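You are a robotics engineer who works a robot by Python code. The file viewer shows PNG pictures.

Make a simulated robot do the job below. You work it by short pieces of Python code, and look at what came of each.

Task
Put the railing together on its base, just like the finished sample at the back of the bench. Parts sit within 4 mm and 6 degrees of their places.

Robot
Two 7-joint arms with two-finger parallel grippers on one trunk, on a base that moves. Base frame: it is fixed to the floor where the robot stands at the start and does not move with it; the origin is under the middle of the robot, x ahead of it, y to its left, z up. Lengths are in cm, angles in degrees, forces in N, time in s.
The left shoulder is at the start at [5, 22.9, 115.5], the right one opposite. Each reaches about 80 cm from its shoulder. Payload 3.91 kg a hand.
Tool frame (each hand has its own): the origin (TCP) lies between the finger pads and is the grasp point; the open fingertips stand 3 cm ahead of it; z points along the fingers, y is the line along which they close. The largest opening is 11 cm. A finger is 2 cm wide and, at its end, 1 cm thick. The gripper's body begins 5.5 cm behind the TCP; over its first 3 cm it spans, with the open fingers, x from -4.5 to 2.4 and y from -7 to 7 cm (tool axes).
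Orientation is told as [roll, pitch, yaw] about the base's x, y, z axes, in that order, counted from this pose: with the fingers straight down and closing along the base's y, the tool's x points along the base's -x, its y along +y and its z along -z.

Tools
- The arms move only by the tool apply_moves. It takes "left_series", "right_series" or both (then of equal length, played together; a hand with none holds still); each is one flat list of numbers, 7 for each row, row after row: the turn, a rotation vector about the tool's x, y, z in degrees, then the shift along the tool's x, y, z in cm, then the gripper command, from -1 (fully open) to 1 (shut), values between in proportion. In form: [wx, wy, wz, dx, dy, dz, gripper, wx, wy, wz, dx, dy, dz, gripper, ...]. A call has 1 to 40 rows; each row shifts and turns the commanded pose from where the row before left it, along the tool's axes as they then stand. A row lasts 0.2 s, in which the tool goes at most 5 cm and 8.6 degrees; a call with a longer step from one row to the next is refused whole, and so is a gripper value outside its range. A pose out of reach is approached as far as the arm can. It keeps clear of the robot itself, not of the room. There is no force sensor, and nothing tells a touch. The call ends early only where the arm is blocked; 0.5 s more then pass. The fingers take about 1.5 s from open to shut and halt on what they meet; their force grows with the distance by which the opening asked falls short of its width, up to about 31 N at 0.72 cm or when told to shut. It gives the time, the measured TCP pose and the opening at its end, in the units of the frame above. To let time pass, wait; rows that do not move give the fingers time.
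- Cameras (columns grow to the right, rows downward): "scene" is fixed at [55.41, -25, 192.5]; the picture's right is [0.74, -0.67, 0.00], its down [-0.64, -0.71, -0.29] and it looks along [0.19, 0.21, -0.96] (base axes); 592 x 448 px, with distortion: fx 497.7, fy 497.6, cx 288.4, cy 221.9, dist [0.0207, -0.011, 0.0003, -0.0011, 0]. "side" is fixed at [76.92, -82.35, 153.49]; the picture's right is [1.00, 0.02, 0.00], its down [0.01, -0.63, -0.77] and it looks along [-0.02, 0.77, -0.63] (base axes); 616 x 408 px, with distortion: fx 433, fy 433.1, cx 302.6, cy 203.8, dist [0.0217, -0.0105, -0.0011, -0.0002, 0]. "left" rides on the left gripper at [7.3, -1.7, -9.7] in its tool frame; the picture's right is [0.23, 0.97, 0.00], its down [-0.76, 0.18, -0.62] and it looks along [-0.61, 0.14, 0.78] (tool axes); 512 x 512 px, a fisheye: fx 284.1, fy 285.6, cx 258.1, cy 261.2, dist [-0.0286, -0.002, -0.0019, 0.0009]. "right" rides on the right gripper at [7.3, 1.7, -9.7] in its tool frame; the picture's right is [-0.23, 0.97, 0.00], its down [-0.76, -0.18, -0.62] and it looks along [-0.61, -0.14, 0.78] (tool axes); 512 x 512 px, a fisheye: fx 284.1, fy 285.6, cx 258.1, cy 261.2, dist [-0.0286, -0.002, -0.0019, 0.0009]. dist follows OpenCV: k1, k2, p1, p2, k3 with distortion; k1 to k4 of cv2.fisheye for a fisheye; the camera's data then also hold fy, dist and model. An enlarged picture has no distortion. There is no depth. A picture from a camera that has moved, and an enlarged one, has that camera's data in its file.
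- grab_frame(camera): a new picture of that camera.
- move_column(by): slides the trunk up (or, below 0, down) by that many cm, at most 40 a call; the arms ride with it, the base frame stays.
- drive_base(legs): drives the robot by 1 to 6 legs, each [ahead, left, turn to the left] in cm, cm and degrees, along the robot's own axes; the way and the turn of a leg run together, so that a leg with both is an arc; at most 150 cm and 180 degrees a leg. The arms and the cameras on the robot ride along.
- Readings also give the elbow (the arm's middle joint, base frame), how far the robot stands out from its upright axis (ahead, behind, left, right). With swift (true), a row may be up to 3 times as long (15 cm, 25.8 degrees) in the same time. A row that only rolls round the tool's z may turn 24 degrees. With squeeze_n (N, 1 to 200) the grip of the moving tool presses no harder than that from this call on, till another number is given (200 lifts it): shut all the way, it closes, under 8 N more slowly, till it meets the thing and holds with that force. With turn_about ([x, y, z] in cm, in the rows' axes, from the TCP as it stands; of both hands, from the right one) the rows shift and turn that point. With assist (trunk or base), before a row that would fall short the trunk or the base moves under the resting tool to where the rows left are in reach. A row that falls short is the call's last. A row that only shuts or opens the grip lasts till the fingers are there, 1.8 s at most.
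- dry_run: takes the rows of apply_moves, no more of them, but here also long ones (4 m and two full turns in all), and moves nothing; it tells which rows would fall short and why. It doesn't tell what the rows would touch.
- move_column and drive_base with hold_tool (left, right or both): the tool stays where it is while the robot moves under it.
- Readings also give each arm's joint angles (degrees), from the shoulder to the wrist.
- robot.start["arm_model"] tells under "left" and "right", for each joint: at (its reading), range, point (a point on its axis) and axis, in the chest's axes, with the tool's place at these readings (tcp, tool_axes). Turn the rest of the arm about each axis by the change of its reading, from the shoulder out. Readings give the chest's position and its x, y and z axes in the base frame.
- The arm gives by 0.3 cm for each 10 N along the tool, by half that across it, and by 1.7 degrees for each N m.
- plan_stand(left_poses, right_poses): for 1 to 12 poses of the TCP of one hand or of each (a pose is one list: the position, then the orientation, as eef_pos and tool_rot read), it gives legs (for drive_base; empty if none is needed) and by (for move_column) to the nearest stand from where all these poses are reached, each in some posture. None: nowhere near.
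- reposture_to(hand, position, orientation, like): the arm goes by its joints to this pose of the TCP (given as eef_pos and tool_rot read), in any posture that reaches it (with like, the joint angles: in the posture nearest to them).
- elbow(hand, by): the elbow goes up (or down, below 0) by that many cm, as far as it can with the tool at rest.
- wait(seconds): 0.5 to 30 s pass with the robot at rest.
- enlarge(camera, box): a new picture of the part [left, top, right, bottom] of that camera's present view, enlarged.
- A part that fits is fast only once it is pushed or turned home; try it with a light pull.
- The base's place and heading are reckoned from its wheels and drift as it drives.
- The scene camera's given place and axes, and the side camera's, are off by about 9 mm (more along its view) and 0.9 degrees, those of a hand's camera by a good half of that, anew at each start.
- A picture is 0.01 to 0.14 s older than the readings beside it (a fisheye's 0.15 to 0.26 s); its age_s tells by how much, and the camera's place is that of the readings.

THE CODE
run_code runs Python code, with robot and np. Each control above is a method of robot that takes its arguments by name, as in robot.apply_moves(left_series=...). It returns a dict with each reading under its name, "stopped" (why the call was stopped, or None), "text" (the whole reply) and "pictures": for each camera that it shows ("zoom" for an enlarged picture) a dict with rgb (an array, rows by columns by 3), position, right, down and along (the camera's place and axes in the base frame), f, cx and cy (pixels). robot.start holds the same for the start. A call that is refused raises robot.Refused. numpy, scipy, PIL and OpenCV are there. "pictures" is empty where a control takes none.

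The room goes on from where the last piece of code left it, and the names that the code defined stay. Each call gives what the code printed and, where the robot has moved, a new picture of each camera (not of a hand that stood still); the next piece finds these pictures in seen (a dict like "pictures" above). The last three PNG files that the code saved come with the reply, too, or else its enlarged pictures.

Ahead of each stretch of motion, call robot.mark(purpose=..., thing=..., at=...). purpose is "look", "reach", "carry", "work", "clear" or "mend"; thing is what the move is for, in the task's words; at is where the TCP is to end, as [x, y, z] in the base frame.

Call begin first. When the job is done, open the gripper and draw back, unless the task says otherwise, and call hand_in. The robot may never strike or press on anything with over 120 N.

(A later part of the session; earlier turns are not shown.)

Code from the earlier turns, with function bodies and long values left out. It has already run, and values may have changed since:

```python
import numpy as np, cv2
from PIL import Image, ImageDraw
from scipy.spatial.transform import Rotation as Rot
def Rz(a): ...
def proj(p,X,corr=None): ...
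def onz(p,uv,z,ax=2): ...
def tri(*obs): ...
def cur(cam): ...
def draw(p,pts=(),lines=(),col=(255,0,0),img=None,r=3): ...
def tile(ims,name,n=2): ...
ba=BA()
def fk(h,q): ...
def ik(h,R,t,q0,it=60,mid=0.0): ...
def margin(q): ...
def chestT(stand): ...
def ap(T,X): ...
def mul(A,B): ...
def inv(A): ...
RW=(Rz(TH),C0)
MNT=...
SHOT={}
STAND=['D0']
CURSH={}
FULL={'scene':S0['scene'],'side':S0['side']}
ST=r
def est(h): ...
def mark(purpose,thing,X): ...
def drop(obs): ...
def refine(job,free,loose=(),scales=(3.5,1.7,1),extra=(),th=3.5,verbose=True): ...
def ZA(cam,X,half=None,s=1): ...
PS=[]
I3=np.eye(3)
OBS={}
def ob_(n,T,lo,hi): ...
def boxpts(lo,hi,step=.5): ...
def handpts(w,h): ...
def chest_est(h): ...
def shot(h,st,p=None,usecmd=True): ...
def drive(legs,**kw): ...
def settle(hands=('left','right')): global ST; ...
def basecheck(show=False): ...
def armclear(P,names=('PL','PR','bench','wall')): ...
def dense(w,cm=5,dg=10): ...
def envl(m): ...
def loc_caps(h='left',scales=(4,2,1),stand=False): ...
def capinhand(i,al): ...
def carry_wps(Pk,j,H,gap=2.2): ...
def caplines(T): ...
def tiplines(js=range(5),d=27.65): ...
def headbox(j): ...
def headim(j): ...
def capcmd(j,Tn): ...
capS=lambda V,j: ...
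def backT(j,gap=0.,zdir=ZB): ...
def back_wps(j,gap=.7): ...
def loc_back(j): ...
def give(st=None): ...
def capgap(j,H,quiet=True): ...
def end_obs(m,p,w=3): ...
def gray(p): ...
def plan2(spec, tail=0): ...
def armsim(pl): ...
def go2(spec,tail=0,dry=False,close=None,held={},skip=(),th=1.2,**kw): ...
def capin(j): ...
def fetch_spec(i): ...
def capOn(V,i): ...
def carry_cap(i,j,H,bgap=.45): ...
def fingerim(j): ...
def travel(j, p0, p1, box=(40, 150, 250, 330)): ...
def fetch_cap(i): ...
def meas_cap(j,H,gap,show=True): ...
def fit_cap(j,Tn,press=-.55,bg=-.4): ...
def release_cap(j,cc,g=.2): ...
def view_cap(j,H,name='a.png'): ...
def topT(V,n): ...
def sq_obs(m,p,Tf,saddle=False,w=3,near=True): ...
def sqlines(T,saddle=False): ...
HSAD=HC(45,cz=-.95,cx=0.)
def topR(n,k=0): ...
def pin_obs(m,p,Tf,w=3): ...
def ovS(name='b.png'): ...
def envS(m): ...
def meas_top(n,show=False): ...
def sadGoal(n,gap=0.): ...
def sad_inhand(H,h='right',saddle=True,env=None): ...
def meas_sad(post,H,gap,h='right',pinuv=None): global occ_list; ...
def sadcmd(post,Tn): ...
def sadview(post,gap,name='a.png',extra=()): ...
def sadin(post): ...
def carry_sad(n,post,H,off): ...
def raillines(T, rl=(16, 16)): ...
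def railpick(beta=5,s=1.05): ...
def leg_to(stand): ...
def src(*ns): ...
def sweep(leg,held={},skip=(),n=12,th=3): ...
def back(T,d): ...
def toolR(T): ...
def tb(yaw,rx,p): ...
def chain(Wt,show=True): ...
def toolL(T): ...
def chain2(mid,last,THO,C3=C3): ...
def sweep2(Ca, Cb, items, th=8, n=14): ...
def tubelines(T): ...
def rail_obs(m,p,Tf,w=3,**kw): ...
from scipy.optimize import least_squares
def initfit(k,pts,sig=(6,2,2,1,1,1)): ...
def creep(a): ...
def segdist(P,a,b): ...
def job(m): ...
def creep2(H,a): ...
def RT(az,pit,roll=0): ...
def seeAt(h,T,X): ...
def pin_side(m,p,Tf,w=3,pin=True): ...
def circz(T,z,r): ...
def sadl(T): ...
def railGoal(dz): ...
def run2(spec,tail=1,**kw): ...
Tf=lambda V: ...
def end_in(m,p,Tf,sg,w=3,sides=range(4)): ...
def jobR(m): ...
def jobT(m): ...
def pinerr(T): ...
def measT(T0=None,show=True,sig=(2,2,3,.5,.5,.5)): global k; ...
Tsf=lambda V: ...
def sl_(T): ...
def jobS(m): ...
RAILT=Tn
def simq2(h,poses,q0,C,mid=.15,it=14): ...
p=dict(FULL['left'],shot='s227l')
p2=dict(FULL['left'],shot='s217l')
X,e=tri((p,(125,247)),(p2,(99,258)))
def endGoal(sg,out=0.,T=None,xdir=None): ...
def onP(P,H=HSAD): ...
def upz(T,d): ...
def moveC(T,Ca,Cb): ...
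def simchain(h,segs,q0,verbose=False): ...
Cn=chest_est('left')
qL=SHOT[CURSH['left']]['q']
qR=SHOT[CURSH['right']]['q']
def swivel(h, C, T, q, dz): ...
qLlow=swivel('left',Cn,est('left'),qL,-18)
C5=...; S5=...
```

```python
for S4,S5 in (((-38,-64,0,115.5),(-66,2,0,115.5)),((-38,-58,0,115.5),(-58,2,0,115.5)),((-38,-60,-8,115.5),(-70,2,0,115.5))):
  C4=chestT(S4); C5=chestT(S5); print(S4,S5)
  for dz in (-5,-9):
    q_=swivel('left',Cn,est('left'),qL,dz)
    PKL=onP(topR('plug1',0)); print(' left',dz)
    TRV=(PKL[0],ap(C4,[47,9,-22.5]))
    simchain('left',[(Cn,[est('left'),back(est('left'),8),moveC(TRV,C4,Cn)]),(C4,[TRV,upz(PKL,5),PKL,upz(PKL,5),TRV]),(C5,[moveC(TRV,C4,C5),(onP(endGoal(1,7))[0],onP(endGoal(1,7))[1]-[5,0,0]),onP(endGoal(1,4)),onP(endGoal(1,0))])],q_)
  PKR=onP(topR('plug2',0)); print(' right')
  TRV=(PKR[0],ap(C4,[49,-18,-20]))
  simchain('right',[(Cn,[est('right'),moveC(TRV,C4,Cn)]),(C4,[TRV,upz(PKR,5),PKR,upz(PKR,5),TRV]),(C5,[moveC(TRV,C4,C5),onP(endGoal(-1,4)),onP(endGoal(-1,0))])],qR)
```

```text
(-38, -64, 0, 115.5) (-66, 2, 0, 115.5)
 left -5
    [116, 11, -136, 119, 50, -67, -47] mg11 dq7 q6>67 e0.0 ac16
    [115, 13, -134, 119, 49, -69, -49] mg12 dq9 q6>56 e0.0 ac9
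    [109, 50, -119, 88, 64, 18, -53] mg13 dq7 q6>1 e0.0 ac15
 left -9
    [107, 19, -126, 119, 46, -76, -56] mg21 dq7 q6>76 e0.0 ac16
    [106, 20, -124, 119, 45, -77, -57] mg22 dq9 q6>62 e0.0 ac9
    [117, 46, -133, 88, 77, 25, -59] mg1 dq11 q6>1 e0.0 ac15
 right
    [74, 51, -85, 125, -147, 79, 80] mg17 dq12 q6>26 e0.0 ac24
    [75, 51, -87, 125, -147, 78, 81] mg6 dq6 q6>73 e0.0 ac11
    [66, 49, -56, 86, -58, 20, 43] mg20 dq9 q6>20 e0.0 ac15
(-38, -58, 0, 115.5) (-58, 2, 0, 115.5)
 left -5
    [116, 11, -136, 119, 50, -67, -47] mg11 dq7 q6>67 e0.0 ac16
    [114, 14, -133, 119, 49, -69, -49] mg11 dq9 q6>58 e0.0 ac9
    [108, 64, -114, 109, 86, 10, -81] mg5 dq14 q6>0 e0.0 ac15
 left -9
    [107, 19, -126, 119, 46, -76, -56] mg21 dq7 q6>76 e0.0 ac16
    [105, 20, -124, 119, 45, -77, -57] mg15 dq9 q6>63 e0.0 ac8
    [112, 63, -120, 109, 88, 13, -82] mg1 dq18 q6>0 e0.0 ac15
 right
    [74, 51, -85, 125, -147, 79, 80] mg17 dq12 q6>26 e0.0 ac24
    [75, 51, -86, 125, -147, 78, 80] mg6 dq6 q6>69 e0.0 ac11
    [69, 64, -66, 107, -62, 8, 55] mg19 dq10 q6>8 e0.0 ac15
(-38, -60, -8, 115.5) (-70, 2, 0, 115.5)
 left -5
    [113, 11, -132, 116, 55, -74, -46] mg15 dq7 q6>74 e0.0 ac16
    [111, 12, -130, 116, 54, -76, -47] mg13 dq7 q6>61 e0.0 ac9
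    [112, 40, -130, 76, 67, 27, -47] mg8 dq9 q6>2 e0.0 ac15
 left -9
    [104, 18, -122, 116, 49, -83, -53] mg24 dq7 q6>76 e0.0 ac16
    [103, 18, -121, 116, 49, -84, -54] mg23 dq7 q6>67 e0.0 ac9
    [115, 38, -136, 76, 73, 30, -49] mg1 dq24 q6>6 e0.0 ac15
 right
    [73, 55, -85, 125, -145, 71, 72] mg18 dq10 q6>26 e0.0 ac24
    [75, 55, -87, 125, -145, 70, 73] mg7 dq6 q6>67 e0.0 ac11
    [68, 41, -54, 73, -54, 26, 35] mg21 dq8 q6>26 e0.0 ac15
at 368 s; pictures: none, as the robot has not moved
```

```python
S4=(-38,-62,0,115.5); S5=(-64,2,0,115.5); C4=chestT(S4); C5=chestT(S5)
PKL=onP(topR('plug1',0)); PKR=onP(topR('plug2',0))
TRL=(PKL[0],ap(C4,[47,9,-22.5])); TRR=(PKR[0],ap(C4,[50,-18,-20]))
Cf=(I3,Cn[1]*[1,1,0]+[0,0,115.5])
E=est('left')
spec={'left':dict(w=[back(E,7.5)+(2.5,),moveC(TRL,C4,Cf)],delay=2,grip=[(0,6.6),(8,5.3)],blend=3.),'right':dict(w=[moveC(TRR,C4,Cf)],delay=4,grip=[(5,5.3)])}
go2(spec,tail=0,dry=True,th=2.5)
QL=simchain('left',[(Cn,[E,back(E,7.5),moveC(TRL,C4,Cf)])],qL)[0]; QR=simchain('right',[(Cn,[est('right'),moveC(TRR,C4,Cf)])],qR)[0]
qq=swivel('left',Cn,moveC(TRL,C4,Cf),QL[-1],-12); print(qq.round(),ap(Cn,fk('left',QL[-1])[2])[3].round())
sweep2(Cf,C4,{'left':(moveC(TRL,C4,Cf),qq,5.3,None),'right':(moveC(TRR,C4,Cf),QR[-1],5.3,None)},th=12,n=25)
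MIDL=(Rz(30)@onP(endGoal(1,0))[0],np.array([-12,22,110.]))
simchain('left',[(C4,[TRL,upz(PKL,5),PKL,upz(PKL,5),TRL]),(C5,[moveC(TRL,C4,C5),MIDL,onP(endGoal(1,4)),onP(endGoal(1,0))])],qq);
```

```text
left N 19 close: {('railon', 'hand'): (0.37, 1)} | ik err 0.0 margin 23 q [100, 24, -117, 120, 42, -82, -63] elbow [-32.  39. 119.]
right N 19 close: {} | ik err 0.0 margin 18 q [82, 50, -94, 123, -145, 75, 83] elbow [-40. -41. 112.]
arm-arm min 10.8 at row 10 of 19
DRY every row is in reach
    [126, 0, -146, 120, 53, -55, -37] mg1 dq7 q6>54 e0.0 ac16
    [75, 50, -85, 123, -146, 78, 79] mg18 dq12 q6>26 e0.0 ac23
[ 101.   23. -119.  120.   43.  -81.  -61.] [-35.  27. 132.]
[(('left', 'hand', 'PR'), (2.6, 0.46)), (('left', 'upper', 'railon'), (3.1, 0.83)), (('left', 'hand', 'headin1'), (3.2, 0.46)), (('left', 'hand', 'rodin1'), (3.8, 0.46)), (('left', 'fore', 'railon'), (3.8, 0.83)), (('right', 'hand', 'board'), (4.1, 1.0)), (('left', 'hand', 'headin2'), (4.3, 0.46)), (('left', 'hand', 'headin0'), (4.6, 0.46))]
    [100, 23, -119, 119, 42, -82, -62] mg23 dq8 q6>66 e0.0 ac9
    [82, 56, -81, 93, -21, 8, 17] mg12 dq11 q6>4 e0.0 ac15
at 368 s; pictures: scene, side
```

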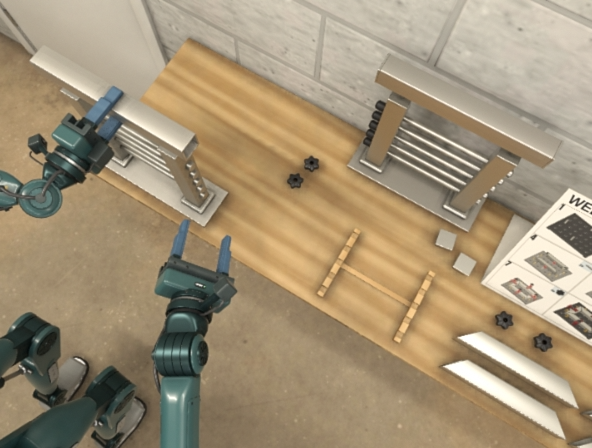

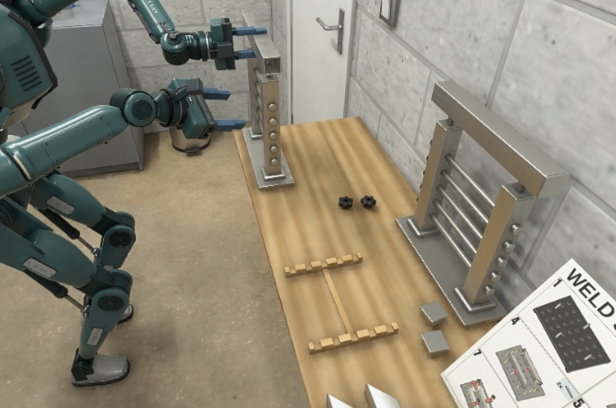

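```python
TRR=(PKR[0],ap(C4,[48.5,-18,-20]))
spec={'left':dict(w=[back(E,7.5)+(2.5,),moveC(TRL,C4,Cf)],delay=2,grip=[(0,6.6),(9,5.3)],blend=3.),'right':dict(w=[moveC(TRR,C4,Cf)],delay=4,grip=[(5,5.3)])}
Cm=(I3,Cf[1]+[6,-42,0]); it_={'left':(moveC(TRL,C4,Cf),qq,5.3,None),'right':(moveC(TRR,C4,Cf),QR[-1],5.3,None)}
sweep2(Cf,Cm,it_,th=12); sweep2(Cm,C4,{h:(moveC(v[0],Cf,Cm),)+v[1:] for h,v in it_.items()},th=12)
mark('clear','handrail',moveC(TRL,C4,Cf)[1])
r=run2(spec,0)
def jobT(m):
    PS[:]=[]
    for cam,y,hf,zr,e in (('scene',12,40,(.6,.97),(1,)),('scene',-12,40,(.03,.4),(0,)),('side',14,30,(.6,.97),(1,)),('side',-14,30,(.03,.3),(0,))):
        p=ZA(cam,ap(Tf(ba.v),[0,y,0]),hf); PS.append(p); rail_obs(m,p,Tf,zr=zr,ends=e,holes=())
        if y>0: end_in(m,p,Tf,1)
RAILT=measT(railGoal(0))
```

```text
[(('left', 'hand', 'PR'), (10.4, 0.54)), (('left', 'hand', 'bench'), (11.0, 1.0)), (('left', 'hand', 'headin1'), (11.4, 0.62)), (('left', 'hand', 'headin2'), (11.7, 0.62)), (('left', 'hand', 'headin0'), (11.8, 0.62)), (('left', 'hand', 'rodin1'), (11.8, 0.54))]
[(('right', 'hand', 'board'), (5.6, 1.0)), (('left', 'upper', 'railon'), (6.4, 0.77)), (('left', 'fore', 'railon'), (7.1, 0.77)), (('left', 'hand', 'rackA'), (8.0, 0.85)), (('right', 'hand', 'mitre'), (8.7, 0.85)), (('left', 'hand', 'bench'), (10.2, 1.0)), (('left', 'upper', 'pinPR'), (10.2, 0.69)), (('left', 'hand', 'rackB'), (10.4, 1.0))]
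t 372.8 stopped None chest z 115.52
  left [-18.91  13.74  93.01] act-cmd [ 0.03  0.02  0.01 -0.21  0.02  0.06] w 5.29 q [111, 17, -129, 119, 47, -73, -53] elb [-32.  35. 125.]
  right [-17.44 -13.24  95.48] act-cmd [-0.    0.04 -0.02 -0.01  0.07  0.17] w 5.3 q [74, 51, -85, 126, -147, 79, 80] elb [-41. -41. 110.]
n 26 ([[-0.01, 0.02, 0.03], [0.03, -0.04, 0.02]], array([ 0.02, -0.25,  0.09]))
at 373 s; pictures: scene, right, left, side, b.png
```

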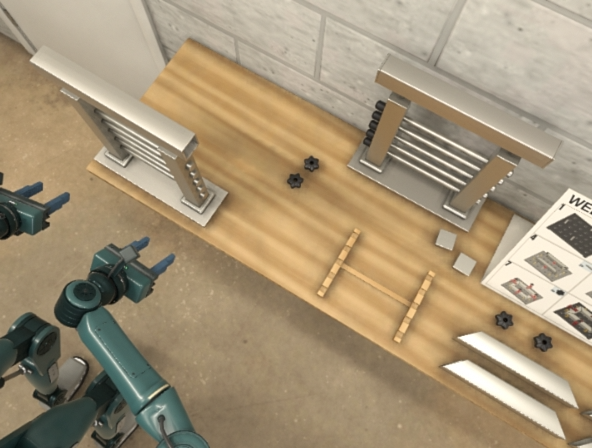

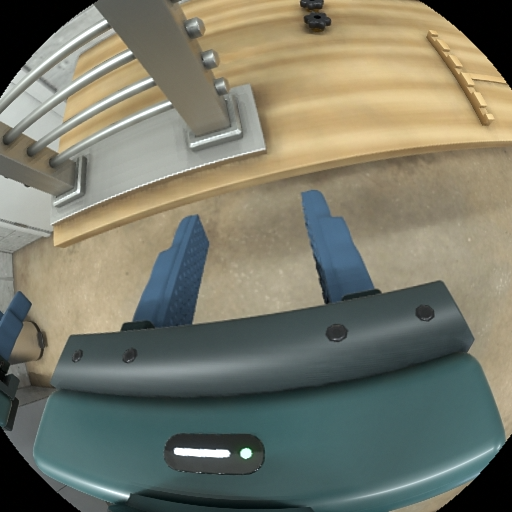

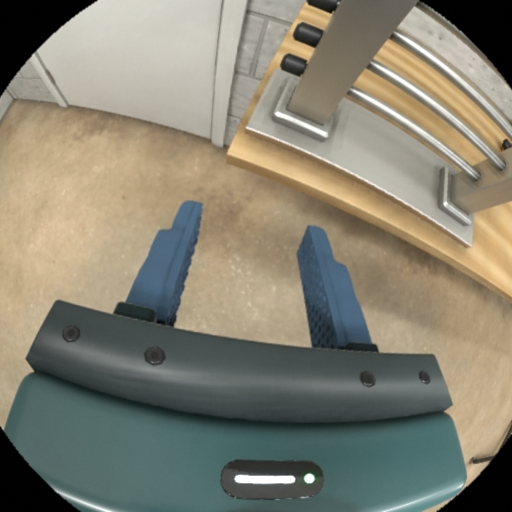

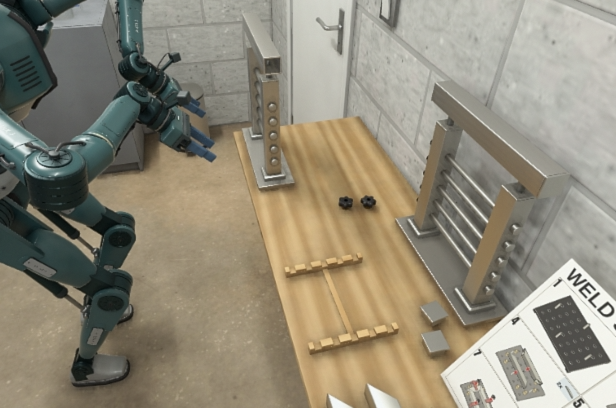

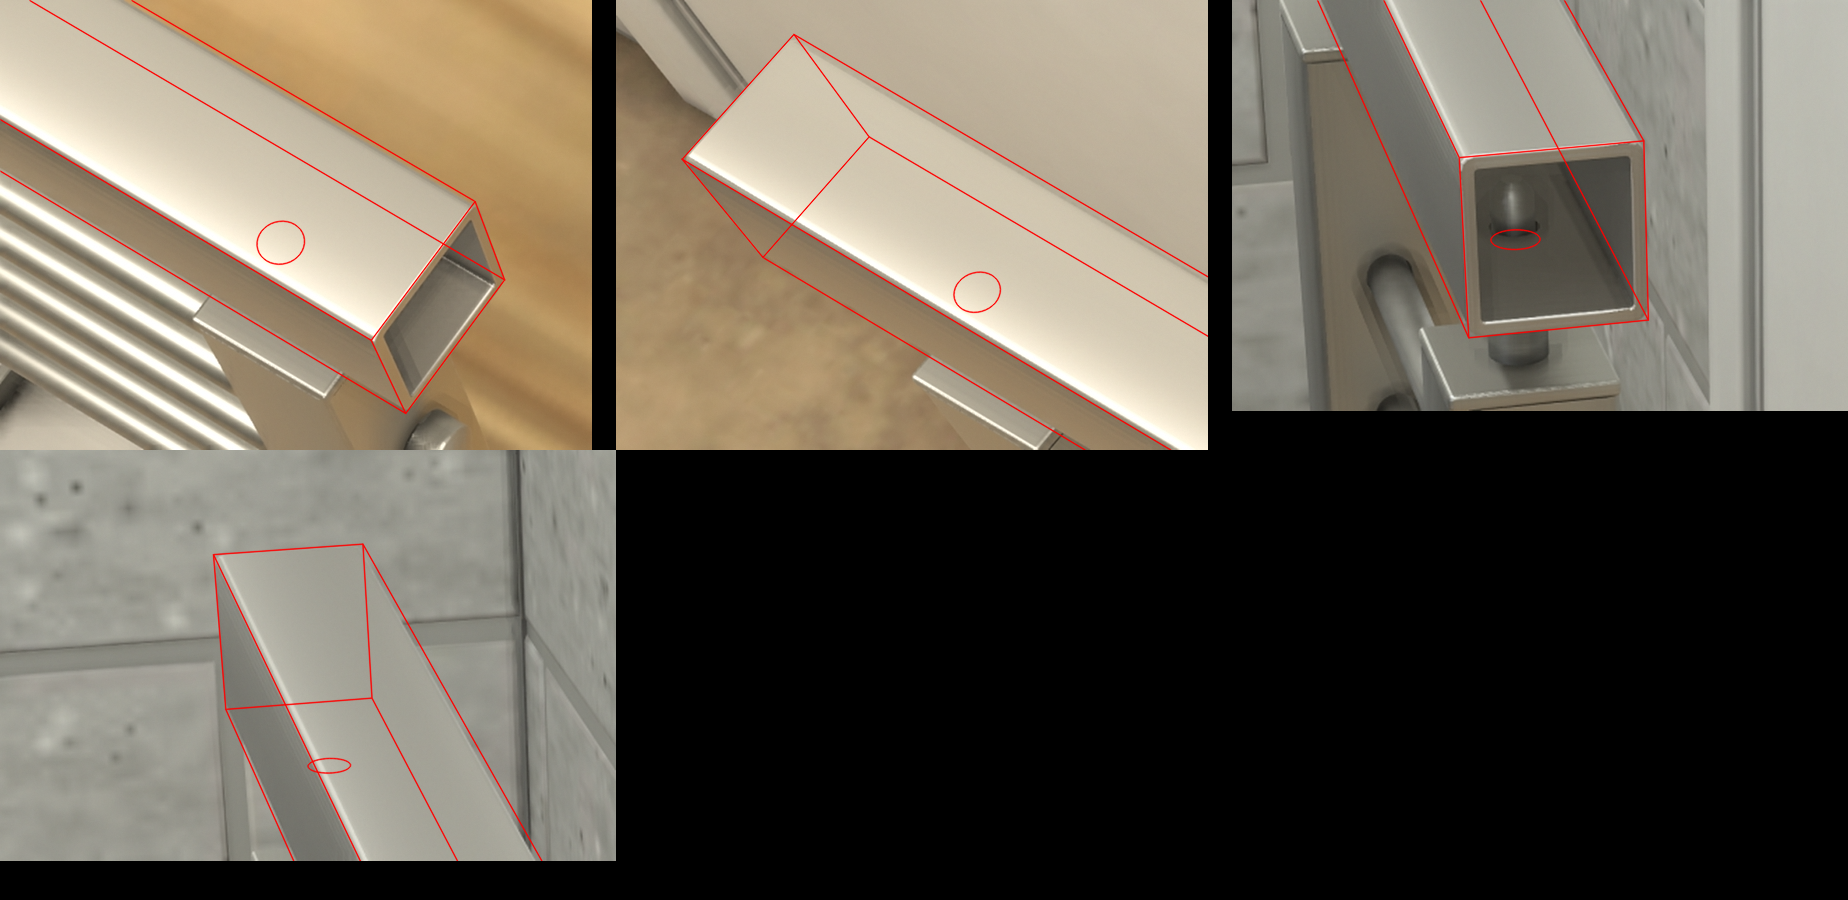

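```python
ob_('railon',RAILT,(-2,-16,-2),(2,16,2))
qL=SHOT[CURSH['left']]['q']; qR=SHOT[CURSH['right']]['q']; Cn=chest_est('right'); print(Cn[1],np.degrees(np.arctan2(Cn[0][1,0],Cn[0][0,0])))
simchain('left',[(C4,[TRL,upz(PKL,5),PKL,upz(PKL,5),TRL]),(C5,[moveC(TRL,C4,C5),MIDL,onP(endGoal(1,4)),onP(endGoal(1,0))])],qL)
Cm=(I3,Cf[1]+[5,-45,0]); it_={'left':(est('left'),qL,5.3,None),'right':(est('right'),qR,5.3,None)}
sweep2(Cf,Cm,it_,th=10); sweep2(Cm,C4,{h:(moveC(v[0],Cf,Cm),)+v[1:] for h,v in it_.items()},th=10)
ps=[ZA(cam,ap(topT(ba.v,'plug1'),[-2,-3,-1]),30) for cam in ('scene','side')]
PLN=sqlines(topT(ba.v,'plug1'))+sqlines(topT(ba.v,'plug2'))
tile([draw(p,lines=PLN) for p in ps]+[p['rgb'] for p in ps],'a.png',2)
```

```text
[-65.945   4.666 115.364] -0.2628008854212623
    [109, 18, -128, 119, 46, -75, -54] mg18 dq8 q6>60 e0.0 ac9
    [78, 56, -76, 93, -37, 9, 31] mg12 dq13 q6>4 e0.0 ac15
[]
[(('right', 'hand', 'board'), (5.7, 1.0)), (('left', 'hand', 'rackA'), (8.0, 0.85)), (('right', 'hand', 'mitre'), (8.7, 0.85))]
at 373 s; pictures: a.png
```

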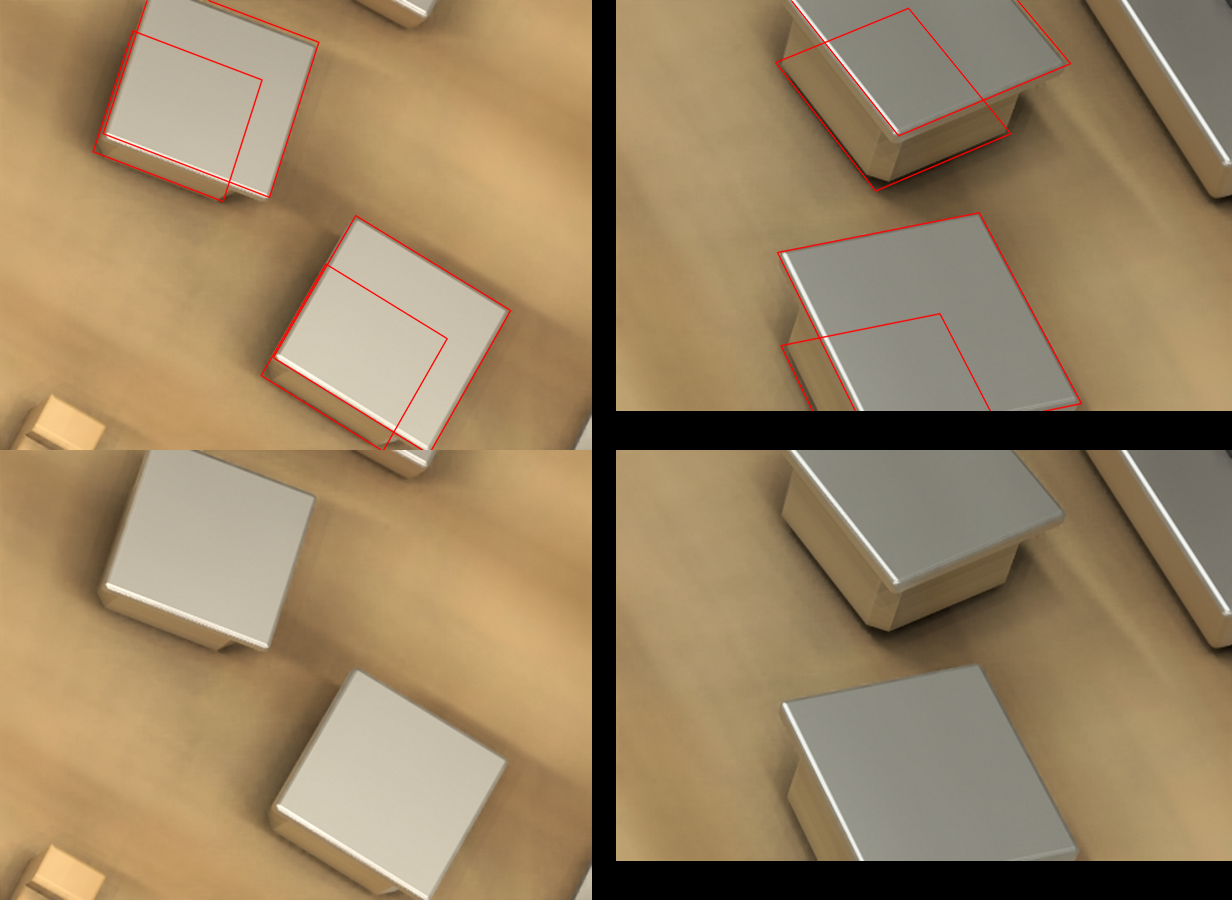

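```python
mark('reach','end plugs',PKL[1])
r=drive([[5.,-45.,0.],[22.7,-21.5,0.]]); settle(); DS=STAND[-1]
tile([draw(FULL[h],lines=PLN) for h in MNT],'a.png',2)
```

```text
t 379.5 stopped None chest z 115.42
  left [  7.96 -52.35  93.01] act-cmd [-0.   -0.02 -0.02  0.02 -0.01 -0.02] w 5.29 q [111, 17, -129, 119, 48, -73, -53] elb [ -5. -31. 125.]
  right [  9.13 -79.28  95.57] act-cmd [ 0.01 -0.01  0.02 -0.    0.03 -0.  ] w 5.3 q [74, 51, -85, 126, -147, 79, 80] elb [ -14. -107.  110.]
base [42.34, -43.83, 13.8] chest [-39.328 -61.22  115.407]
at 380 s; pictures: scene, right, left, side, a.png
```

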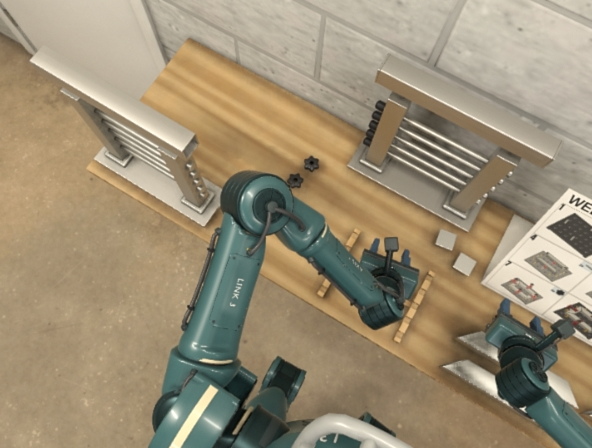

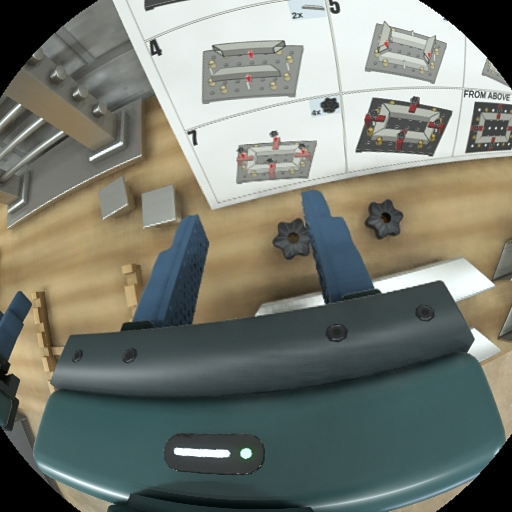

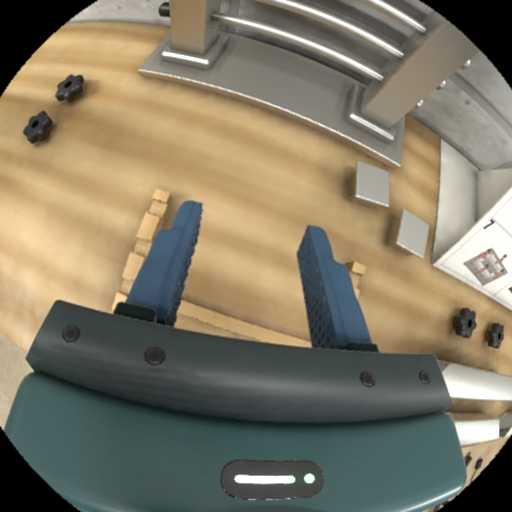

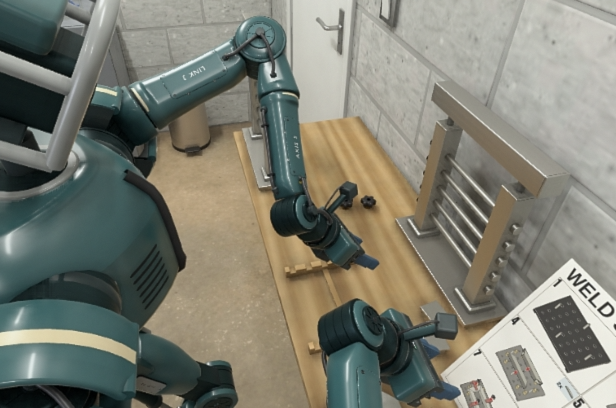

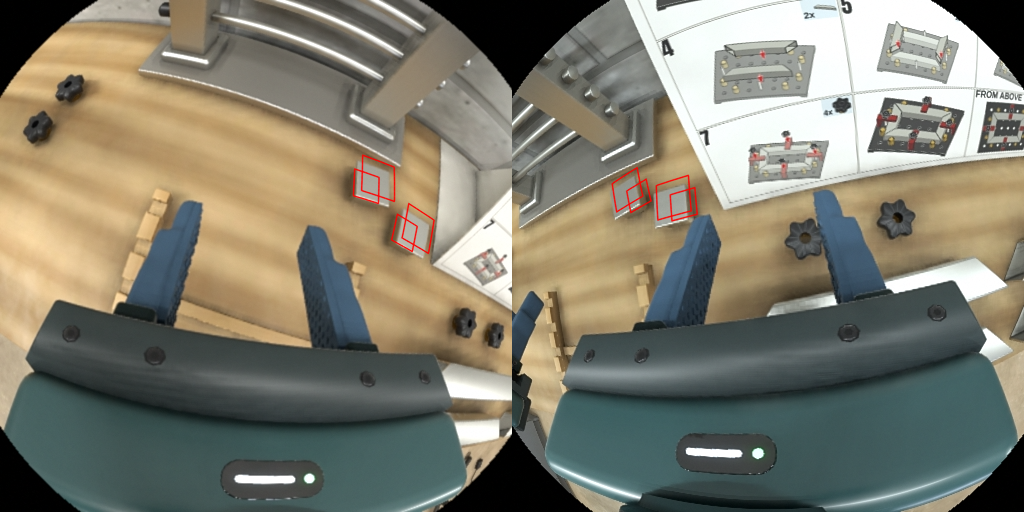

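```python
def initstand(pts):
    x0=ba.v[DS].copy()
    def f(x):
        V=dict(ba.v); V[DS]=x0+np.r_[0,0,x,0]
        return np.r_[np.concatenate([(proj(p,X,V)-uv)/1.5 for p,X,uv in pts]),x/[.7,2,2]]
    s=least_squares(f,np.zeros(3)); ba.v[DS]=x0+np.r_[0,0,s.x,0]; print(s.x.round(2),s.fun.round(1))
c1,c2=topT(ba.v,'plug1')[1],topT(ba.v,'plug2')[1]
initstand([(FULL['left'],c1,(372,183)),(FULL['left'],c2,(413,233)),(FULL['right'],c1,(114,195)),(FULL['right'],c2,(159,206))])
sl,sr=CURSH['left'],CURSH['right']
def jobP(m,hs=('left','right'),ns=('plug1','plug2'),half=43):
    PS[:]=[]
    for h in hs:
        for n in ns:
            p=ZA(h,topT(ba.v,n)[1],half); PS.append(p); sq_obs(m,p,lambda V,n=n:topT(V,n),False)
m=refine(jobP,[DS,sl,sr],scales=(4,2,1)); ba.show(DS); ba.show(sl); ba.show(sr)
tile([draw(p,lines=PLN,img=m.img(p)) for p in PS],'a.png',2)
print(chest_est('left')[1],est('left')[1],est('right')[1]); basecheck()
```

```text
[ 0.19  0.71 -0.29] [ 1.3 -0.3  1.2  0.5 -1.6  0.9 -0.9 -0.4  0.3  0.4 -0.1]
cost 18.5 n 32 it 0
D7 [ 0.008 -0.002  0.57   0.51   0.463 -0.022] +- [0.037 0.039 0.127 0.166 0.123 0.029]
s243l [-0.027  0.001  0.006  0.009  0.064 -0.037] +- [0.095 0.095 0.087 0.081 0.097 0.09 ]
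s244r [ 0.01  -0.054 -0.017 -0.028 -0.059  0.043] +- [0.093 0.096 0.09  0.085 0.097 0.094]
[-38.466 -61.802 115.335] [  8.668 -52.936  92.996] [  9.978 -79.697  95.534]
base moved [-0.07  0.01 -0.04] n 17
at 380 s; pictures: a.png
```

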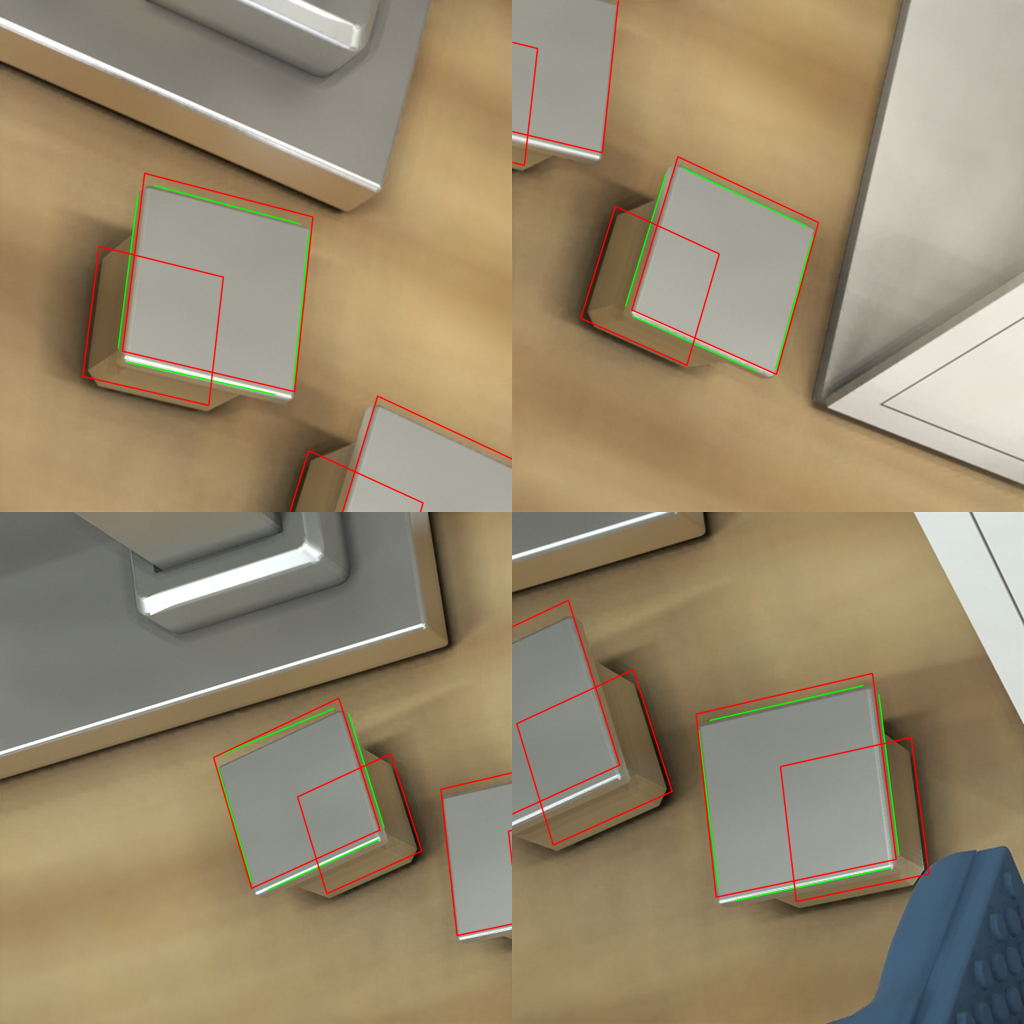

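```python
drop(m.new)
def jobP(m,hs=('left','right'),ns=('plug1','plug2'),half=43):
    PS[:]=[]
    for h in hs:
        for n in ns:
            p=ZA(h,topT(ba.v,n)[1],half); PS.append(p); sq_obs(m,p,lambda V,n=n:topT(V,n),False,near=False)
m=refine(jobP,[DS,sl,sr],scales=(4,2,1)); ba.show(DS); ba.show(sl); ba.show(sr)
tile([draw(p,lines=PLN,img=m.img(p)) for p in PS],'a.png',2)
go2({'left':dict(w=[(PKL[0],PKL[1]+[-2,0,4.5]),upz(PKL,2.),PKL],blend=2.)},dry=True,th=2)
```

```text
cost 11.5 n 14 it 2
dropped ['far0']
D7 [-0.001 -0.019  0.092  0.944  0.734 -0.012] +- [0.038 0.039 0.153 0.185 0.128 0.029]
s243l [-0.005  0.017  0.051  0.048 -0.021 -0.112] +- [0.097 0.097 0.091 0.082 0.099 0.094]
s244r [ 0.011  0.008 -0.013  0.085  0.017 -0.006] +- [0.093 0.097 0.096 0.087 0.099 0.101]
left N 7 close: {('plug1', 'hand'): (0.65, 6), ('plug2', 'hand'): (0.58, 6), ('bench', 'hand'): (1.58, 6)} | ik err 0.0 margin 21 q [81, 2, -112, 71, 39, -69, -78] elbow [ -3. -40. 110.]
arm-arm min 3.9 at row 4 of 7
DRY every row is in reach
at 380 s; pictures: scene, side, a.png
```

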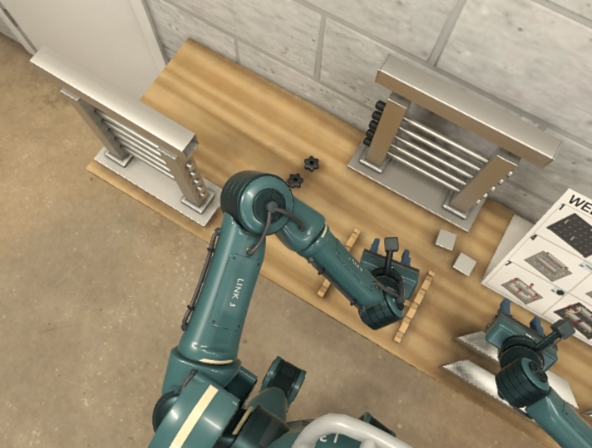

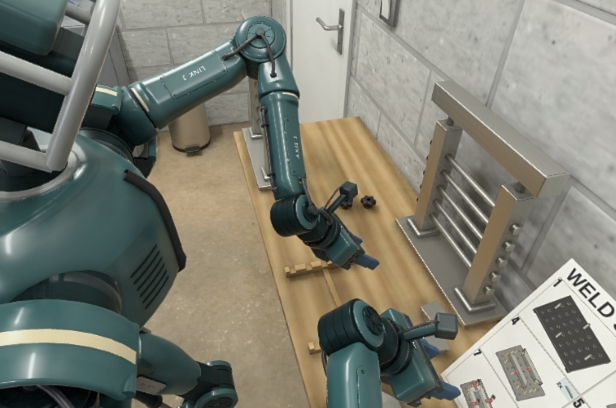

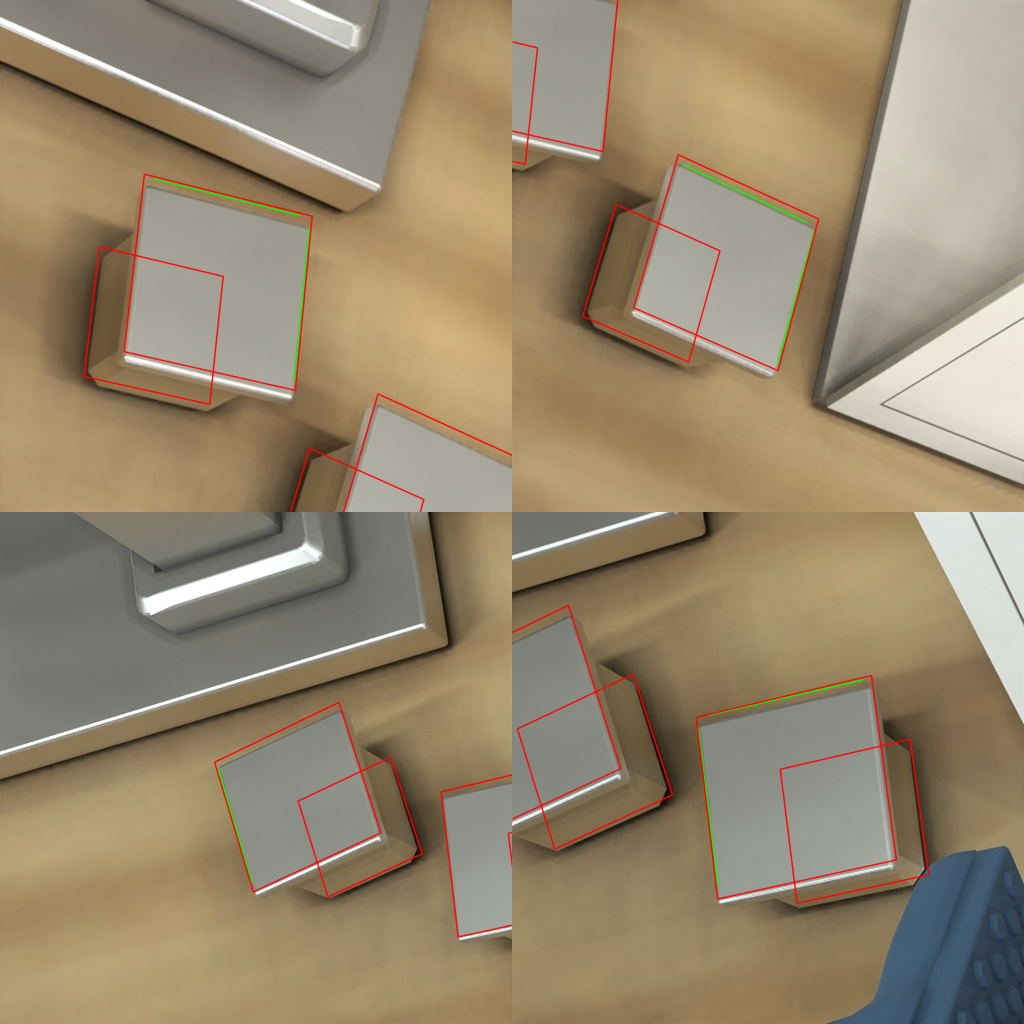

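```python
drop(m.new)
cs=np.array([[1.96,1.96,0],[1.96,-1.96,0],[-1.95,-1.95,0],[-1.95,1.95,0]])
uvs=[[(146,186),(311,228),(292,399),(124,357)],[(165,167),(302,229),(260,375),(122,314)],[(218,256),(341,199),(380,328),(255,381)],[(187,216),(359,175),(381,355),(207,390)]]
pts=[(p,X,uv) for p,n,U_ in zip(PS,('plug1','plug2')*2,uvs) for X,uv in zip(ap(topT(ba.v,n),cs),U_)]
ba.v[sl][:]=0; ba.v[sr][:]=0; ba.v[DS][2]=.4
initstand(pts)
tile([draw(p,lines=PLN) for p in PS],'a.png',2); print(ba.v[DS],est('left')[1],est('right')[1])
```

```text
[ 0.07 -0.15 -0.17] [-0.5 -1.  -0.4 -0.8  0.2 -0.7  0.3  1.3  1.1 -0.1  1.8  1.3  2.2  3.1  0.   2.1 -1.6 -0.8 -2.  -1.5 -1.4 -1.8 -1.3  0.8 -0.8 -1.3 -0.5 -0.6  0.1  0.3 -0.5
  1.6  0.1 -0.1 -0.1]
[-0.001 -0.019  0.467  0.799  0.563 -0.012] [  8.885 -52.861  92.988] [ 10.127 -79.749  95.615]
at 380 s; pictures: a.png
```

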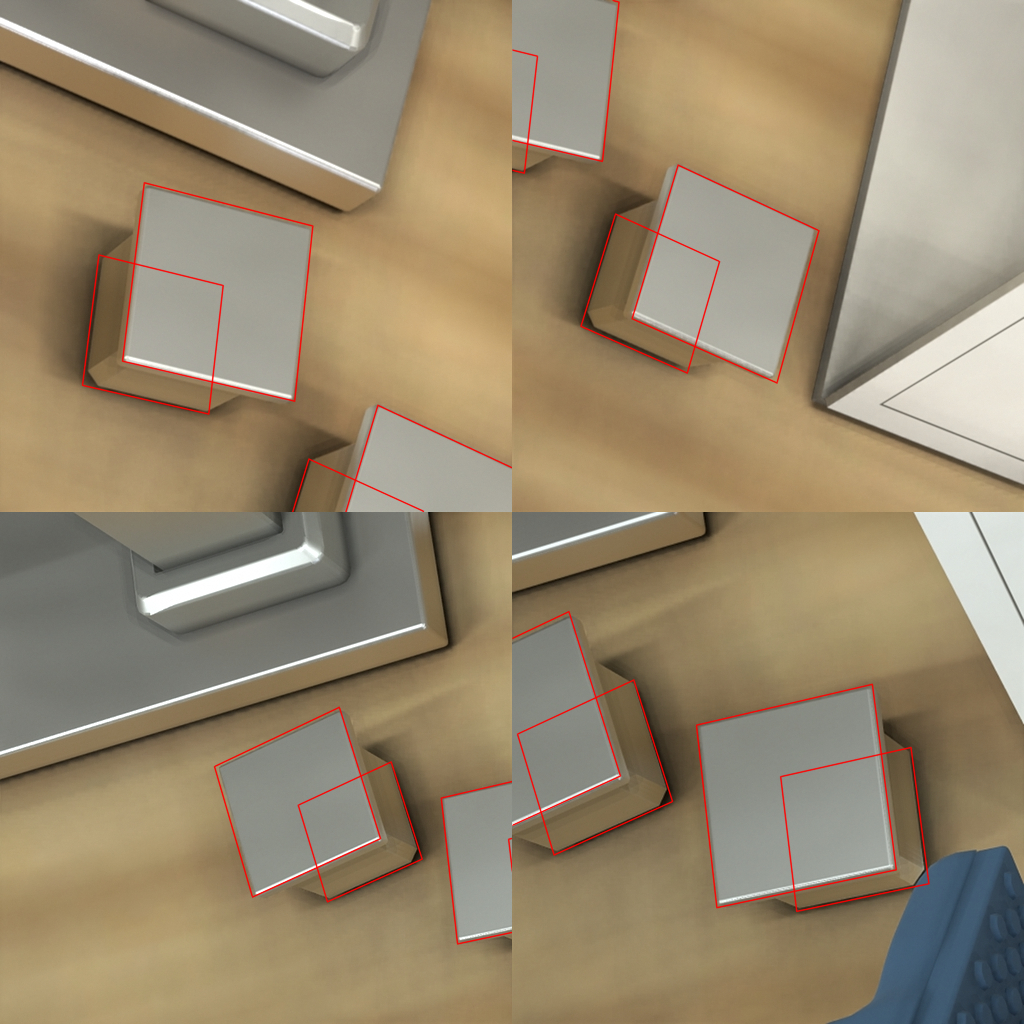

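```python
mark('reach','end plug',PKL[1])
r=go2({'left':dict(w=[(PKL[0],PKL[1]+[-2,0,4.5]),upz(PKL,2.)+(2.,),PKL+(1.2,)],blend=2.)},tail=1,close={'left':0.},th=.5,squeeze_n=200)
def plugl(T):
    c=np.array([[2,2],[2,-2],[-2,-2],[-2,2],[2,2]],float)
    return [ap(T,np.c_[c,np.zeros(5)]),ap(T,np.c_[c*.8,np.full(5,-2.55)])]
T=mul(RW,mul(est('left'),HSAD)); p=ZA('left',T[1],85)
tile([draw(p,lines=plugl(T)),p['rgb']],'a.png',2)
```

```text
left N 10 close: {} | ik err 0.0 margin 21 q [78, 3, -107, 73, 36, -71, -80] elbow [ -3. -39. 108.]
arm-arm min 4.0 at row 4 of 10
t 383.5 stopped None chest z 115.21
  left [ 20.65 -62.93  84.37] act-cmd [-0.02 -0.01 -0.03  0.03  0.12 -0.09] w 3.93 q [90, -3, -126, 73, 50, -62, -69] elb [ -2. -42. 114.]
at 384 s; pictures: scene, left, side, a.png
```

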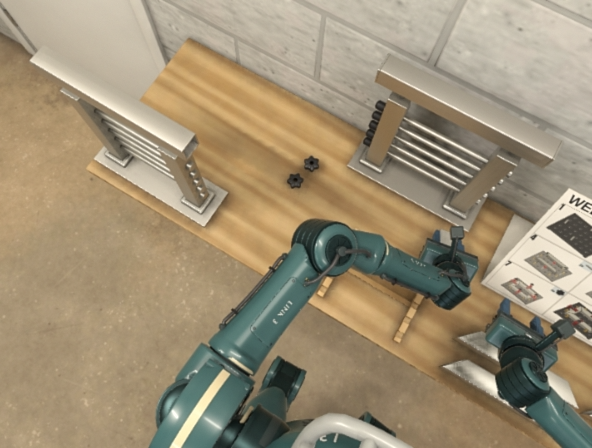

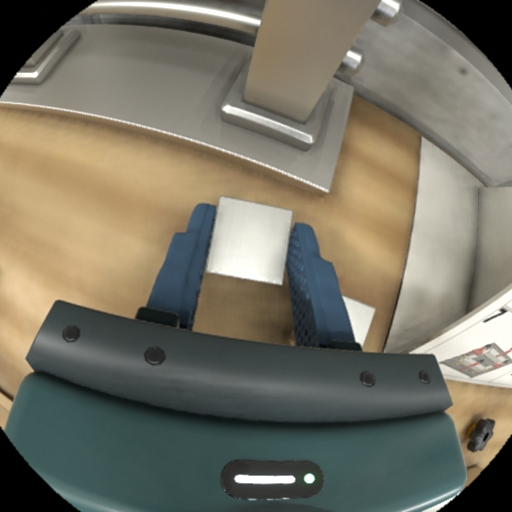

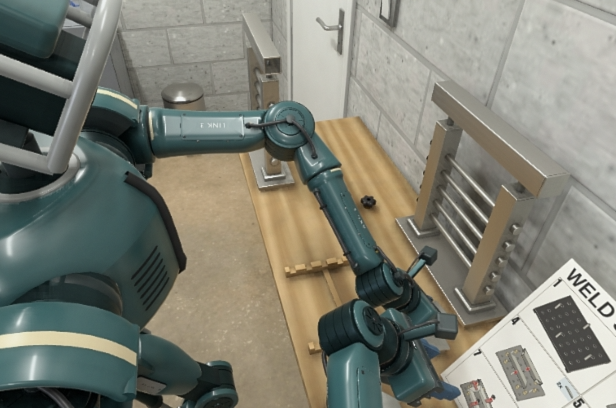

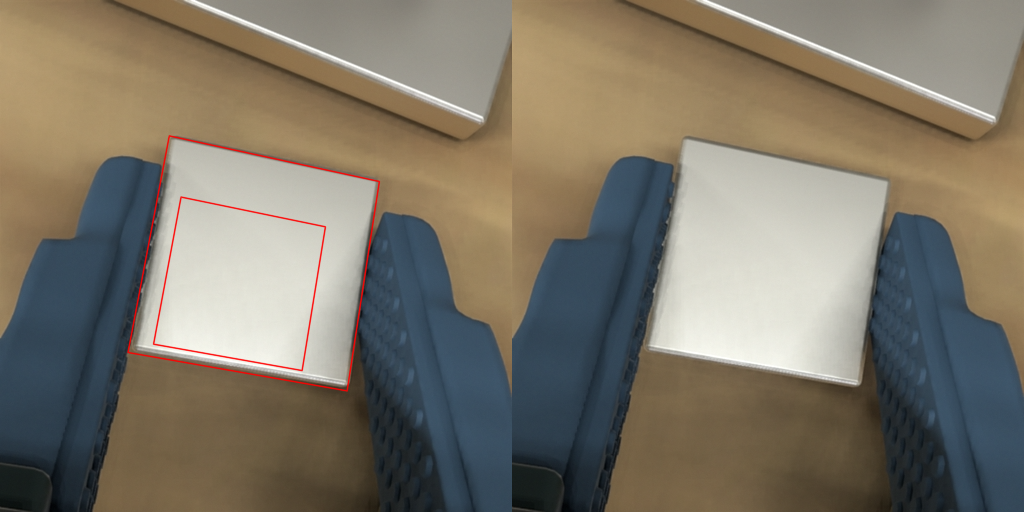

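```python
OBS.pop('plug1',None)
PLUG=np.vstack([boxpts((-2,-2,-.3),(2,2,0)),boxpts((-1.6,-1.6,-2.55),(1.6,1.6,-.3))])
E=est('left'); TRL2=(PKL[0],np.array([8.5,-51,94.]))
spec={'left':dict(w=[upz(E,3.5)+(2.,),TRL2],blend=3.),'right':dict(w=[(PKR[0],PKR[1]+[-2,0,4.5]),upz(PKR,2.)+(2.,),PKR+(1.2,)],delay=5,blend=2.)}
go2(spec,tail=1,held={'left':ap(HSAD,PLUG)},dry=True,th=2)
Cn=chest_est('left'); simchain('left',[(Cn,[E,upz(E,3.5),TRL2])],SHOT[CURSH['left']]['q']); simchain('right',[(Cn,[est('right'),upz(PKR,4),PKR])],SHOT[CURSH['right']]['q']);
```

```text
left N 14 close: {('bench', 'held'): (0.78, 0), ('plug2', 'held'): (1.92, 0)} | ik err 0.0 margin 21 q [92, 31, -108, 123, 39, -88, -71] elbow [ -6. -24. 115.]
right N 14 close: {('board', 'hand'): (0.6, 11), ('plug2', 'hand'): (0.65, 13), ('bench', 'hand'): (1.58, 13)} | ik err 0.0 margin 13 q [80, 22, -110, 94, -151, 65, 98] elbow [ -5. -95. 110.]
arm-arm min 4.1 at row 1 of 14
DRY every row is in reach
    [109, 23, -126, 123, 46, -76, -57] mg21 dq8 q6>62 e0.0 ac9
    [67, 25, -92, 94, -158, 71, 85] mg6 dq6 q6>71 e0.0 ac11
at 384 s; pictures: scene, side
```

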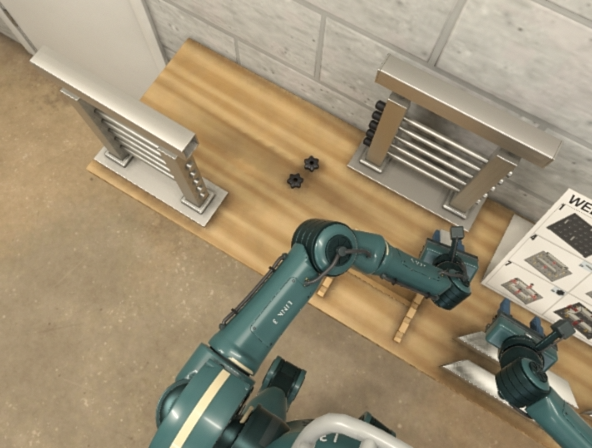

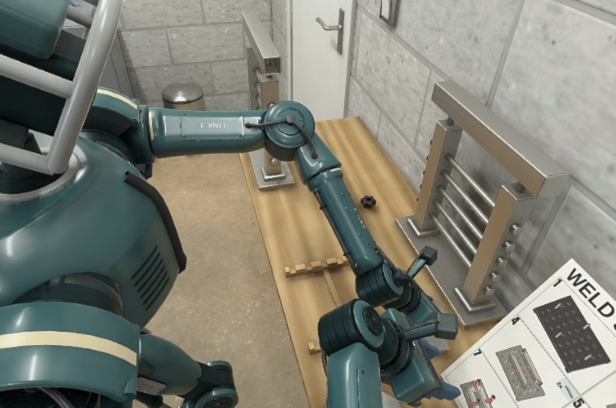

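```python
shot('right',ST,usecmd=False)
X=onz(FULL['right'],(213,207),80); p=ZA('right',X,43); Image.fromarray(p['rgb']).save('a.png')
print(ap(inv(RW),X).round(2))
HPt=ap(PKR,handpts(5.3,'right')); sel=HPt[:,0]>16.5; print('hand v min at u>16.5',HPt[sel,1].min().round(2),'z',HPt[sel][HPt[sel,1].argmin()].round(1))
```

```text
[ 18.27 -74.1   80.  ]
hand v min at u>16.5 -72.91 z [ 18.9 -72.9  84.6]
at 384 s; pictures: a.png
```

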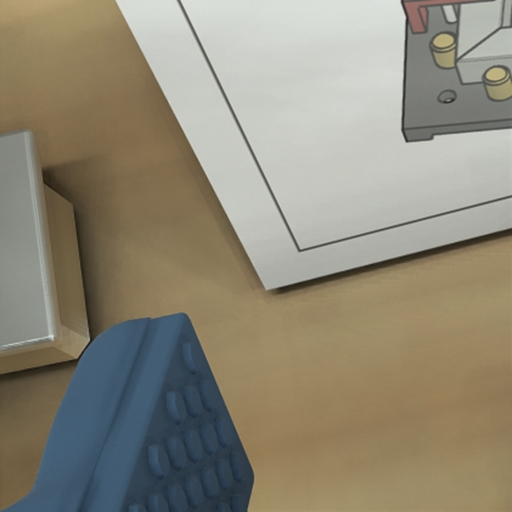

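```python
mark('reach','end plug',PKR[1])
r=go2(spec,tail=1,held={'left':ap(HSAD,PLUG)},close={'right':0.},th=.5,squeeze_n=200)
ims=[]
for h in MNT:
    T=mul(RW,mul(est(h),HSAD)); p=ZA(h,T[1],85); ims.append(draw(p,lines=plugl(T)))
tile(ims,'a.png',2)
```

```text
left N 14 close: {} | ik err 0.0 margin 21 q [92, 31, -108, 123, 39, -88, -71] elbow [ -6. -24. 115.]
right N 14 close: {} | ik err 0.0 margin 13 q [81, 22, -110, 94, -150, 65, 98] elbow [ -5. -95. 110.]
arm-arm min 4.1 at row 1 of 14
t 388.1 stopped None chest z 115.38
  left [  8.48 -51.04  93.99] act-cmd [-0.02 -0.04 -0.01  0.07  0.13 -0.02] w 3.93 q [109, 23, -126, 122, 46, -76, -57] elb [ -5. -28. 124.]
  right [ 17.65 -68.81  84.43] act-cmd [-0.02 -0.03  0.02 -0.09  0.05  0.03] w 3.95 q [66, 24, -91, 94, -158, 71, 84] elb [ -7. -96. 103.]
at 388 s; pictures: scene, right, left, side, a.png
```

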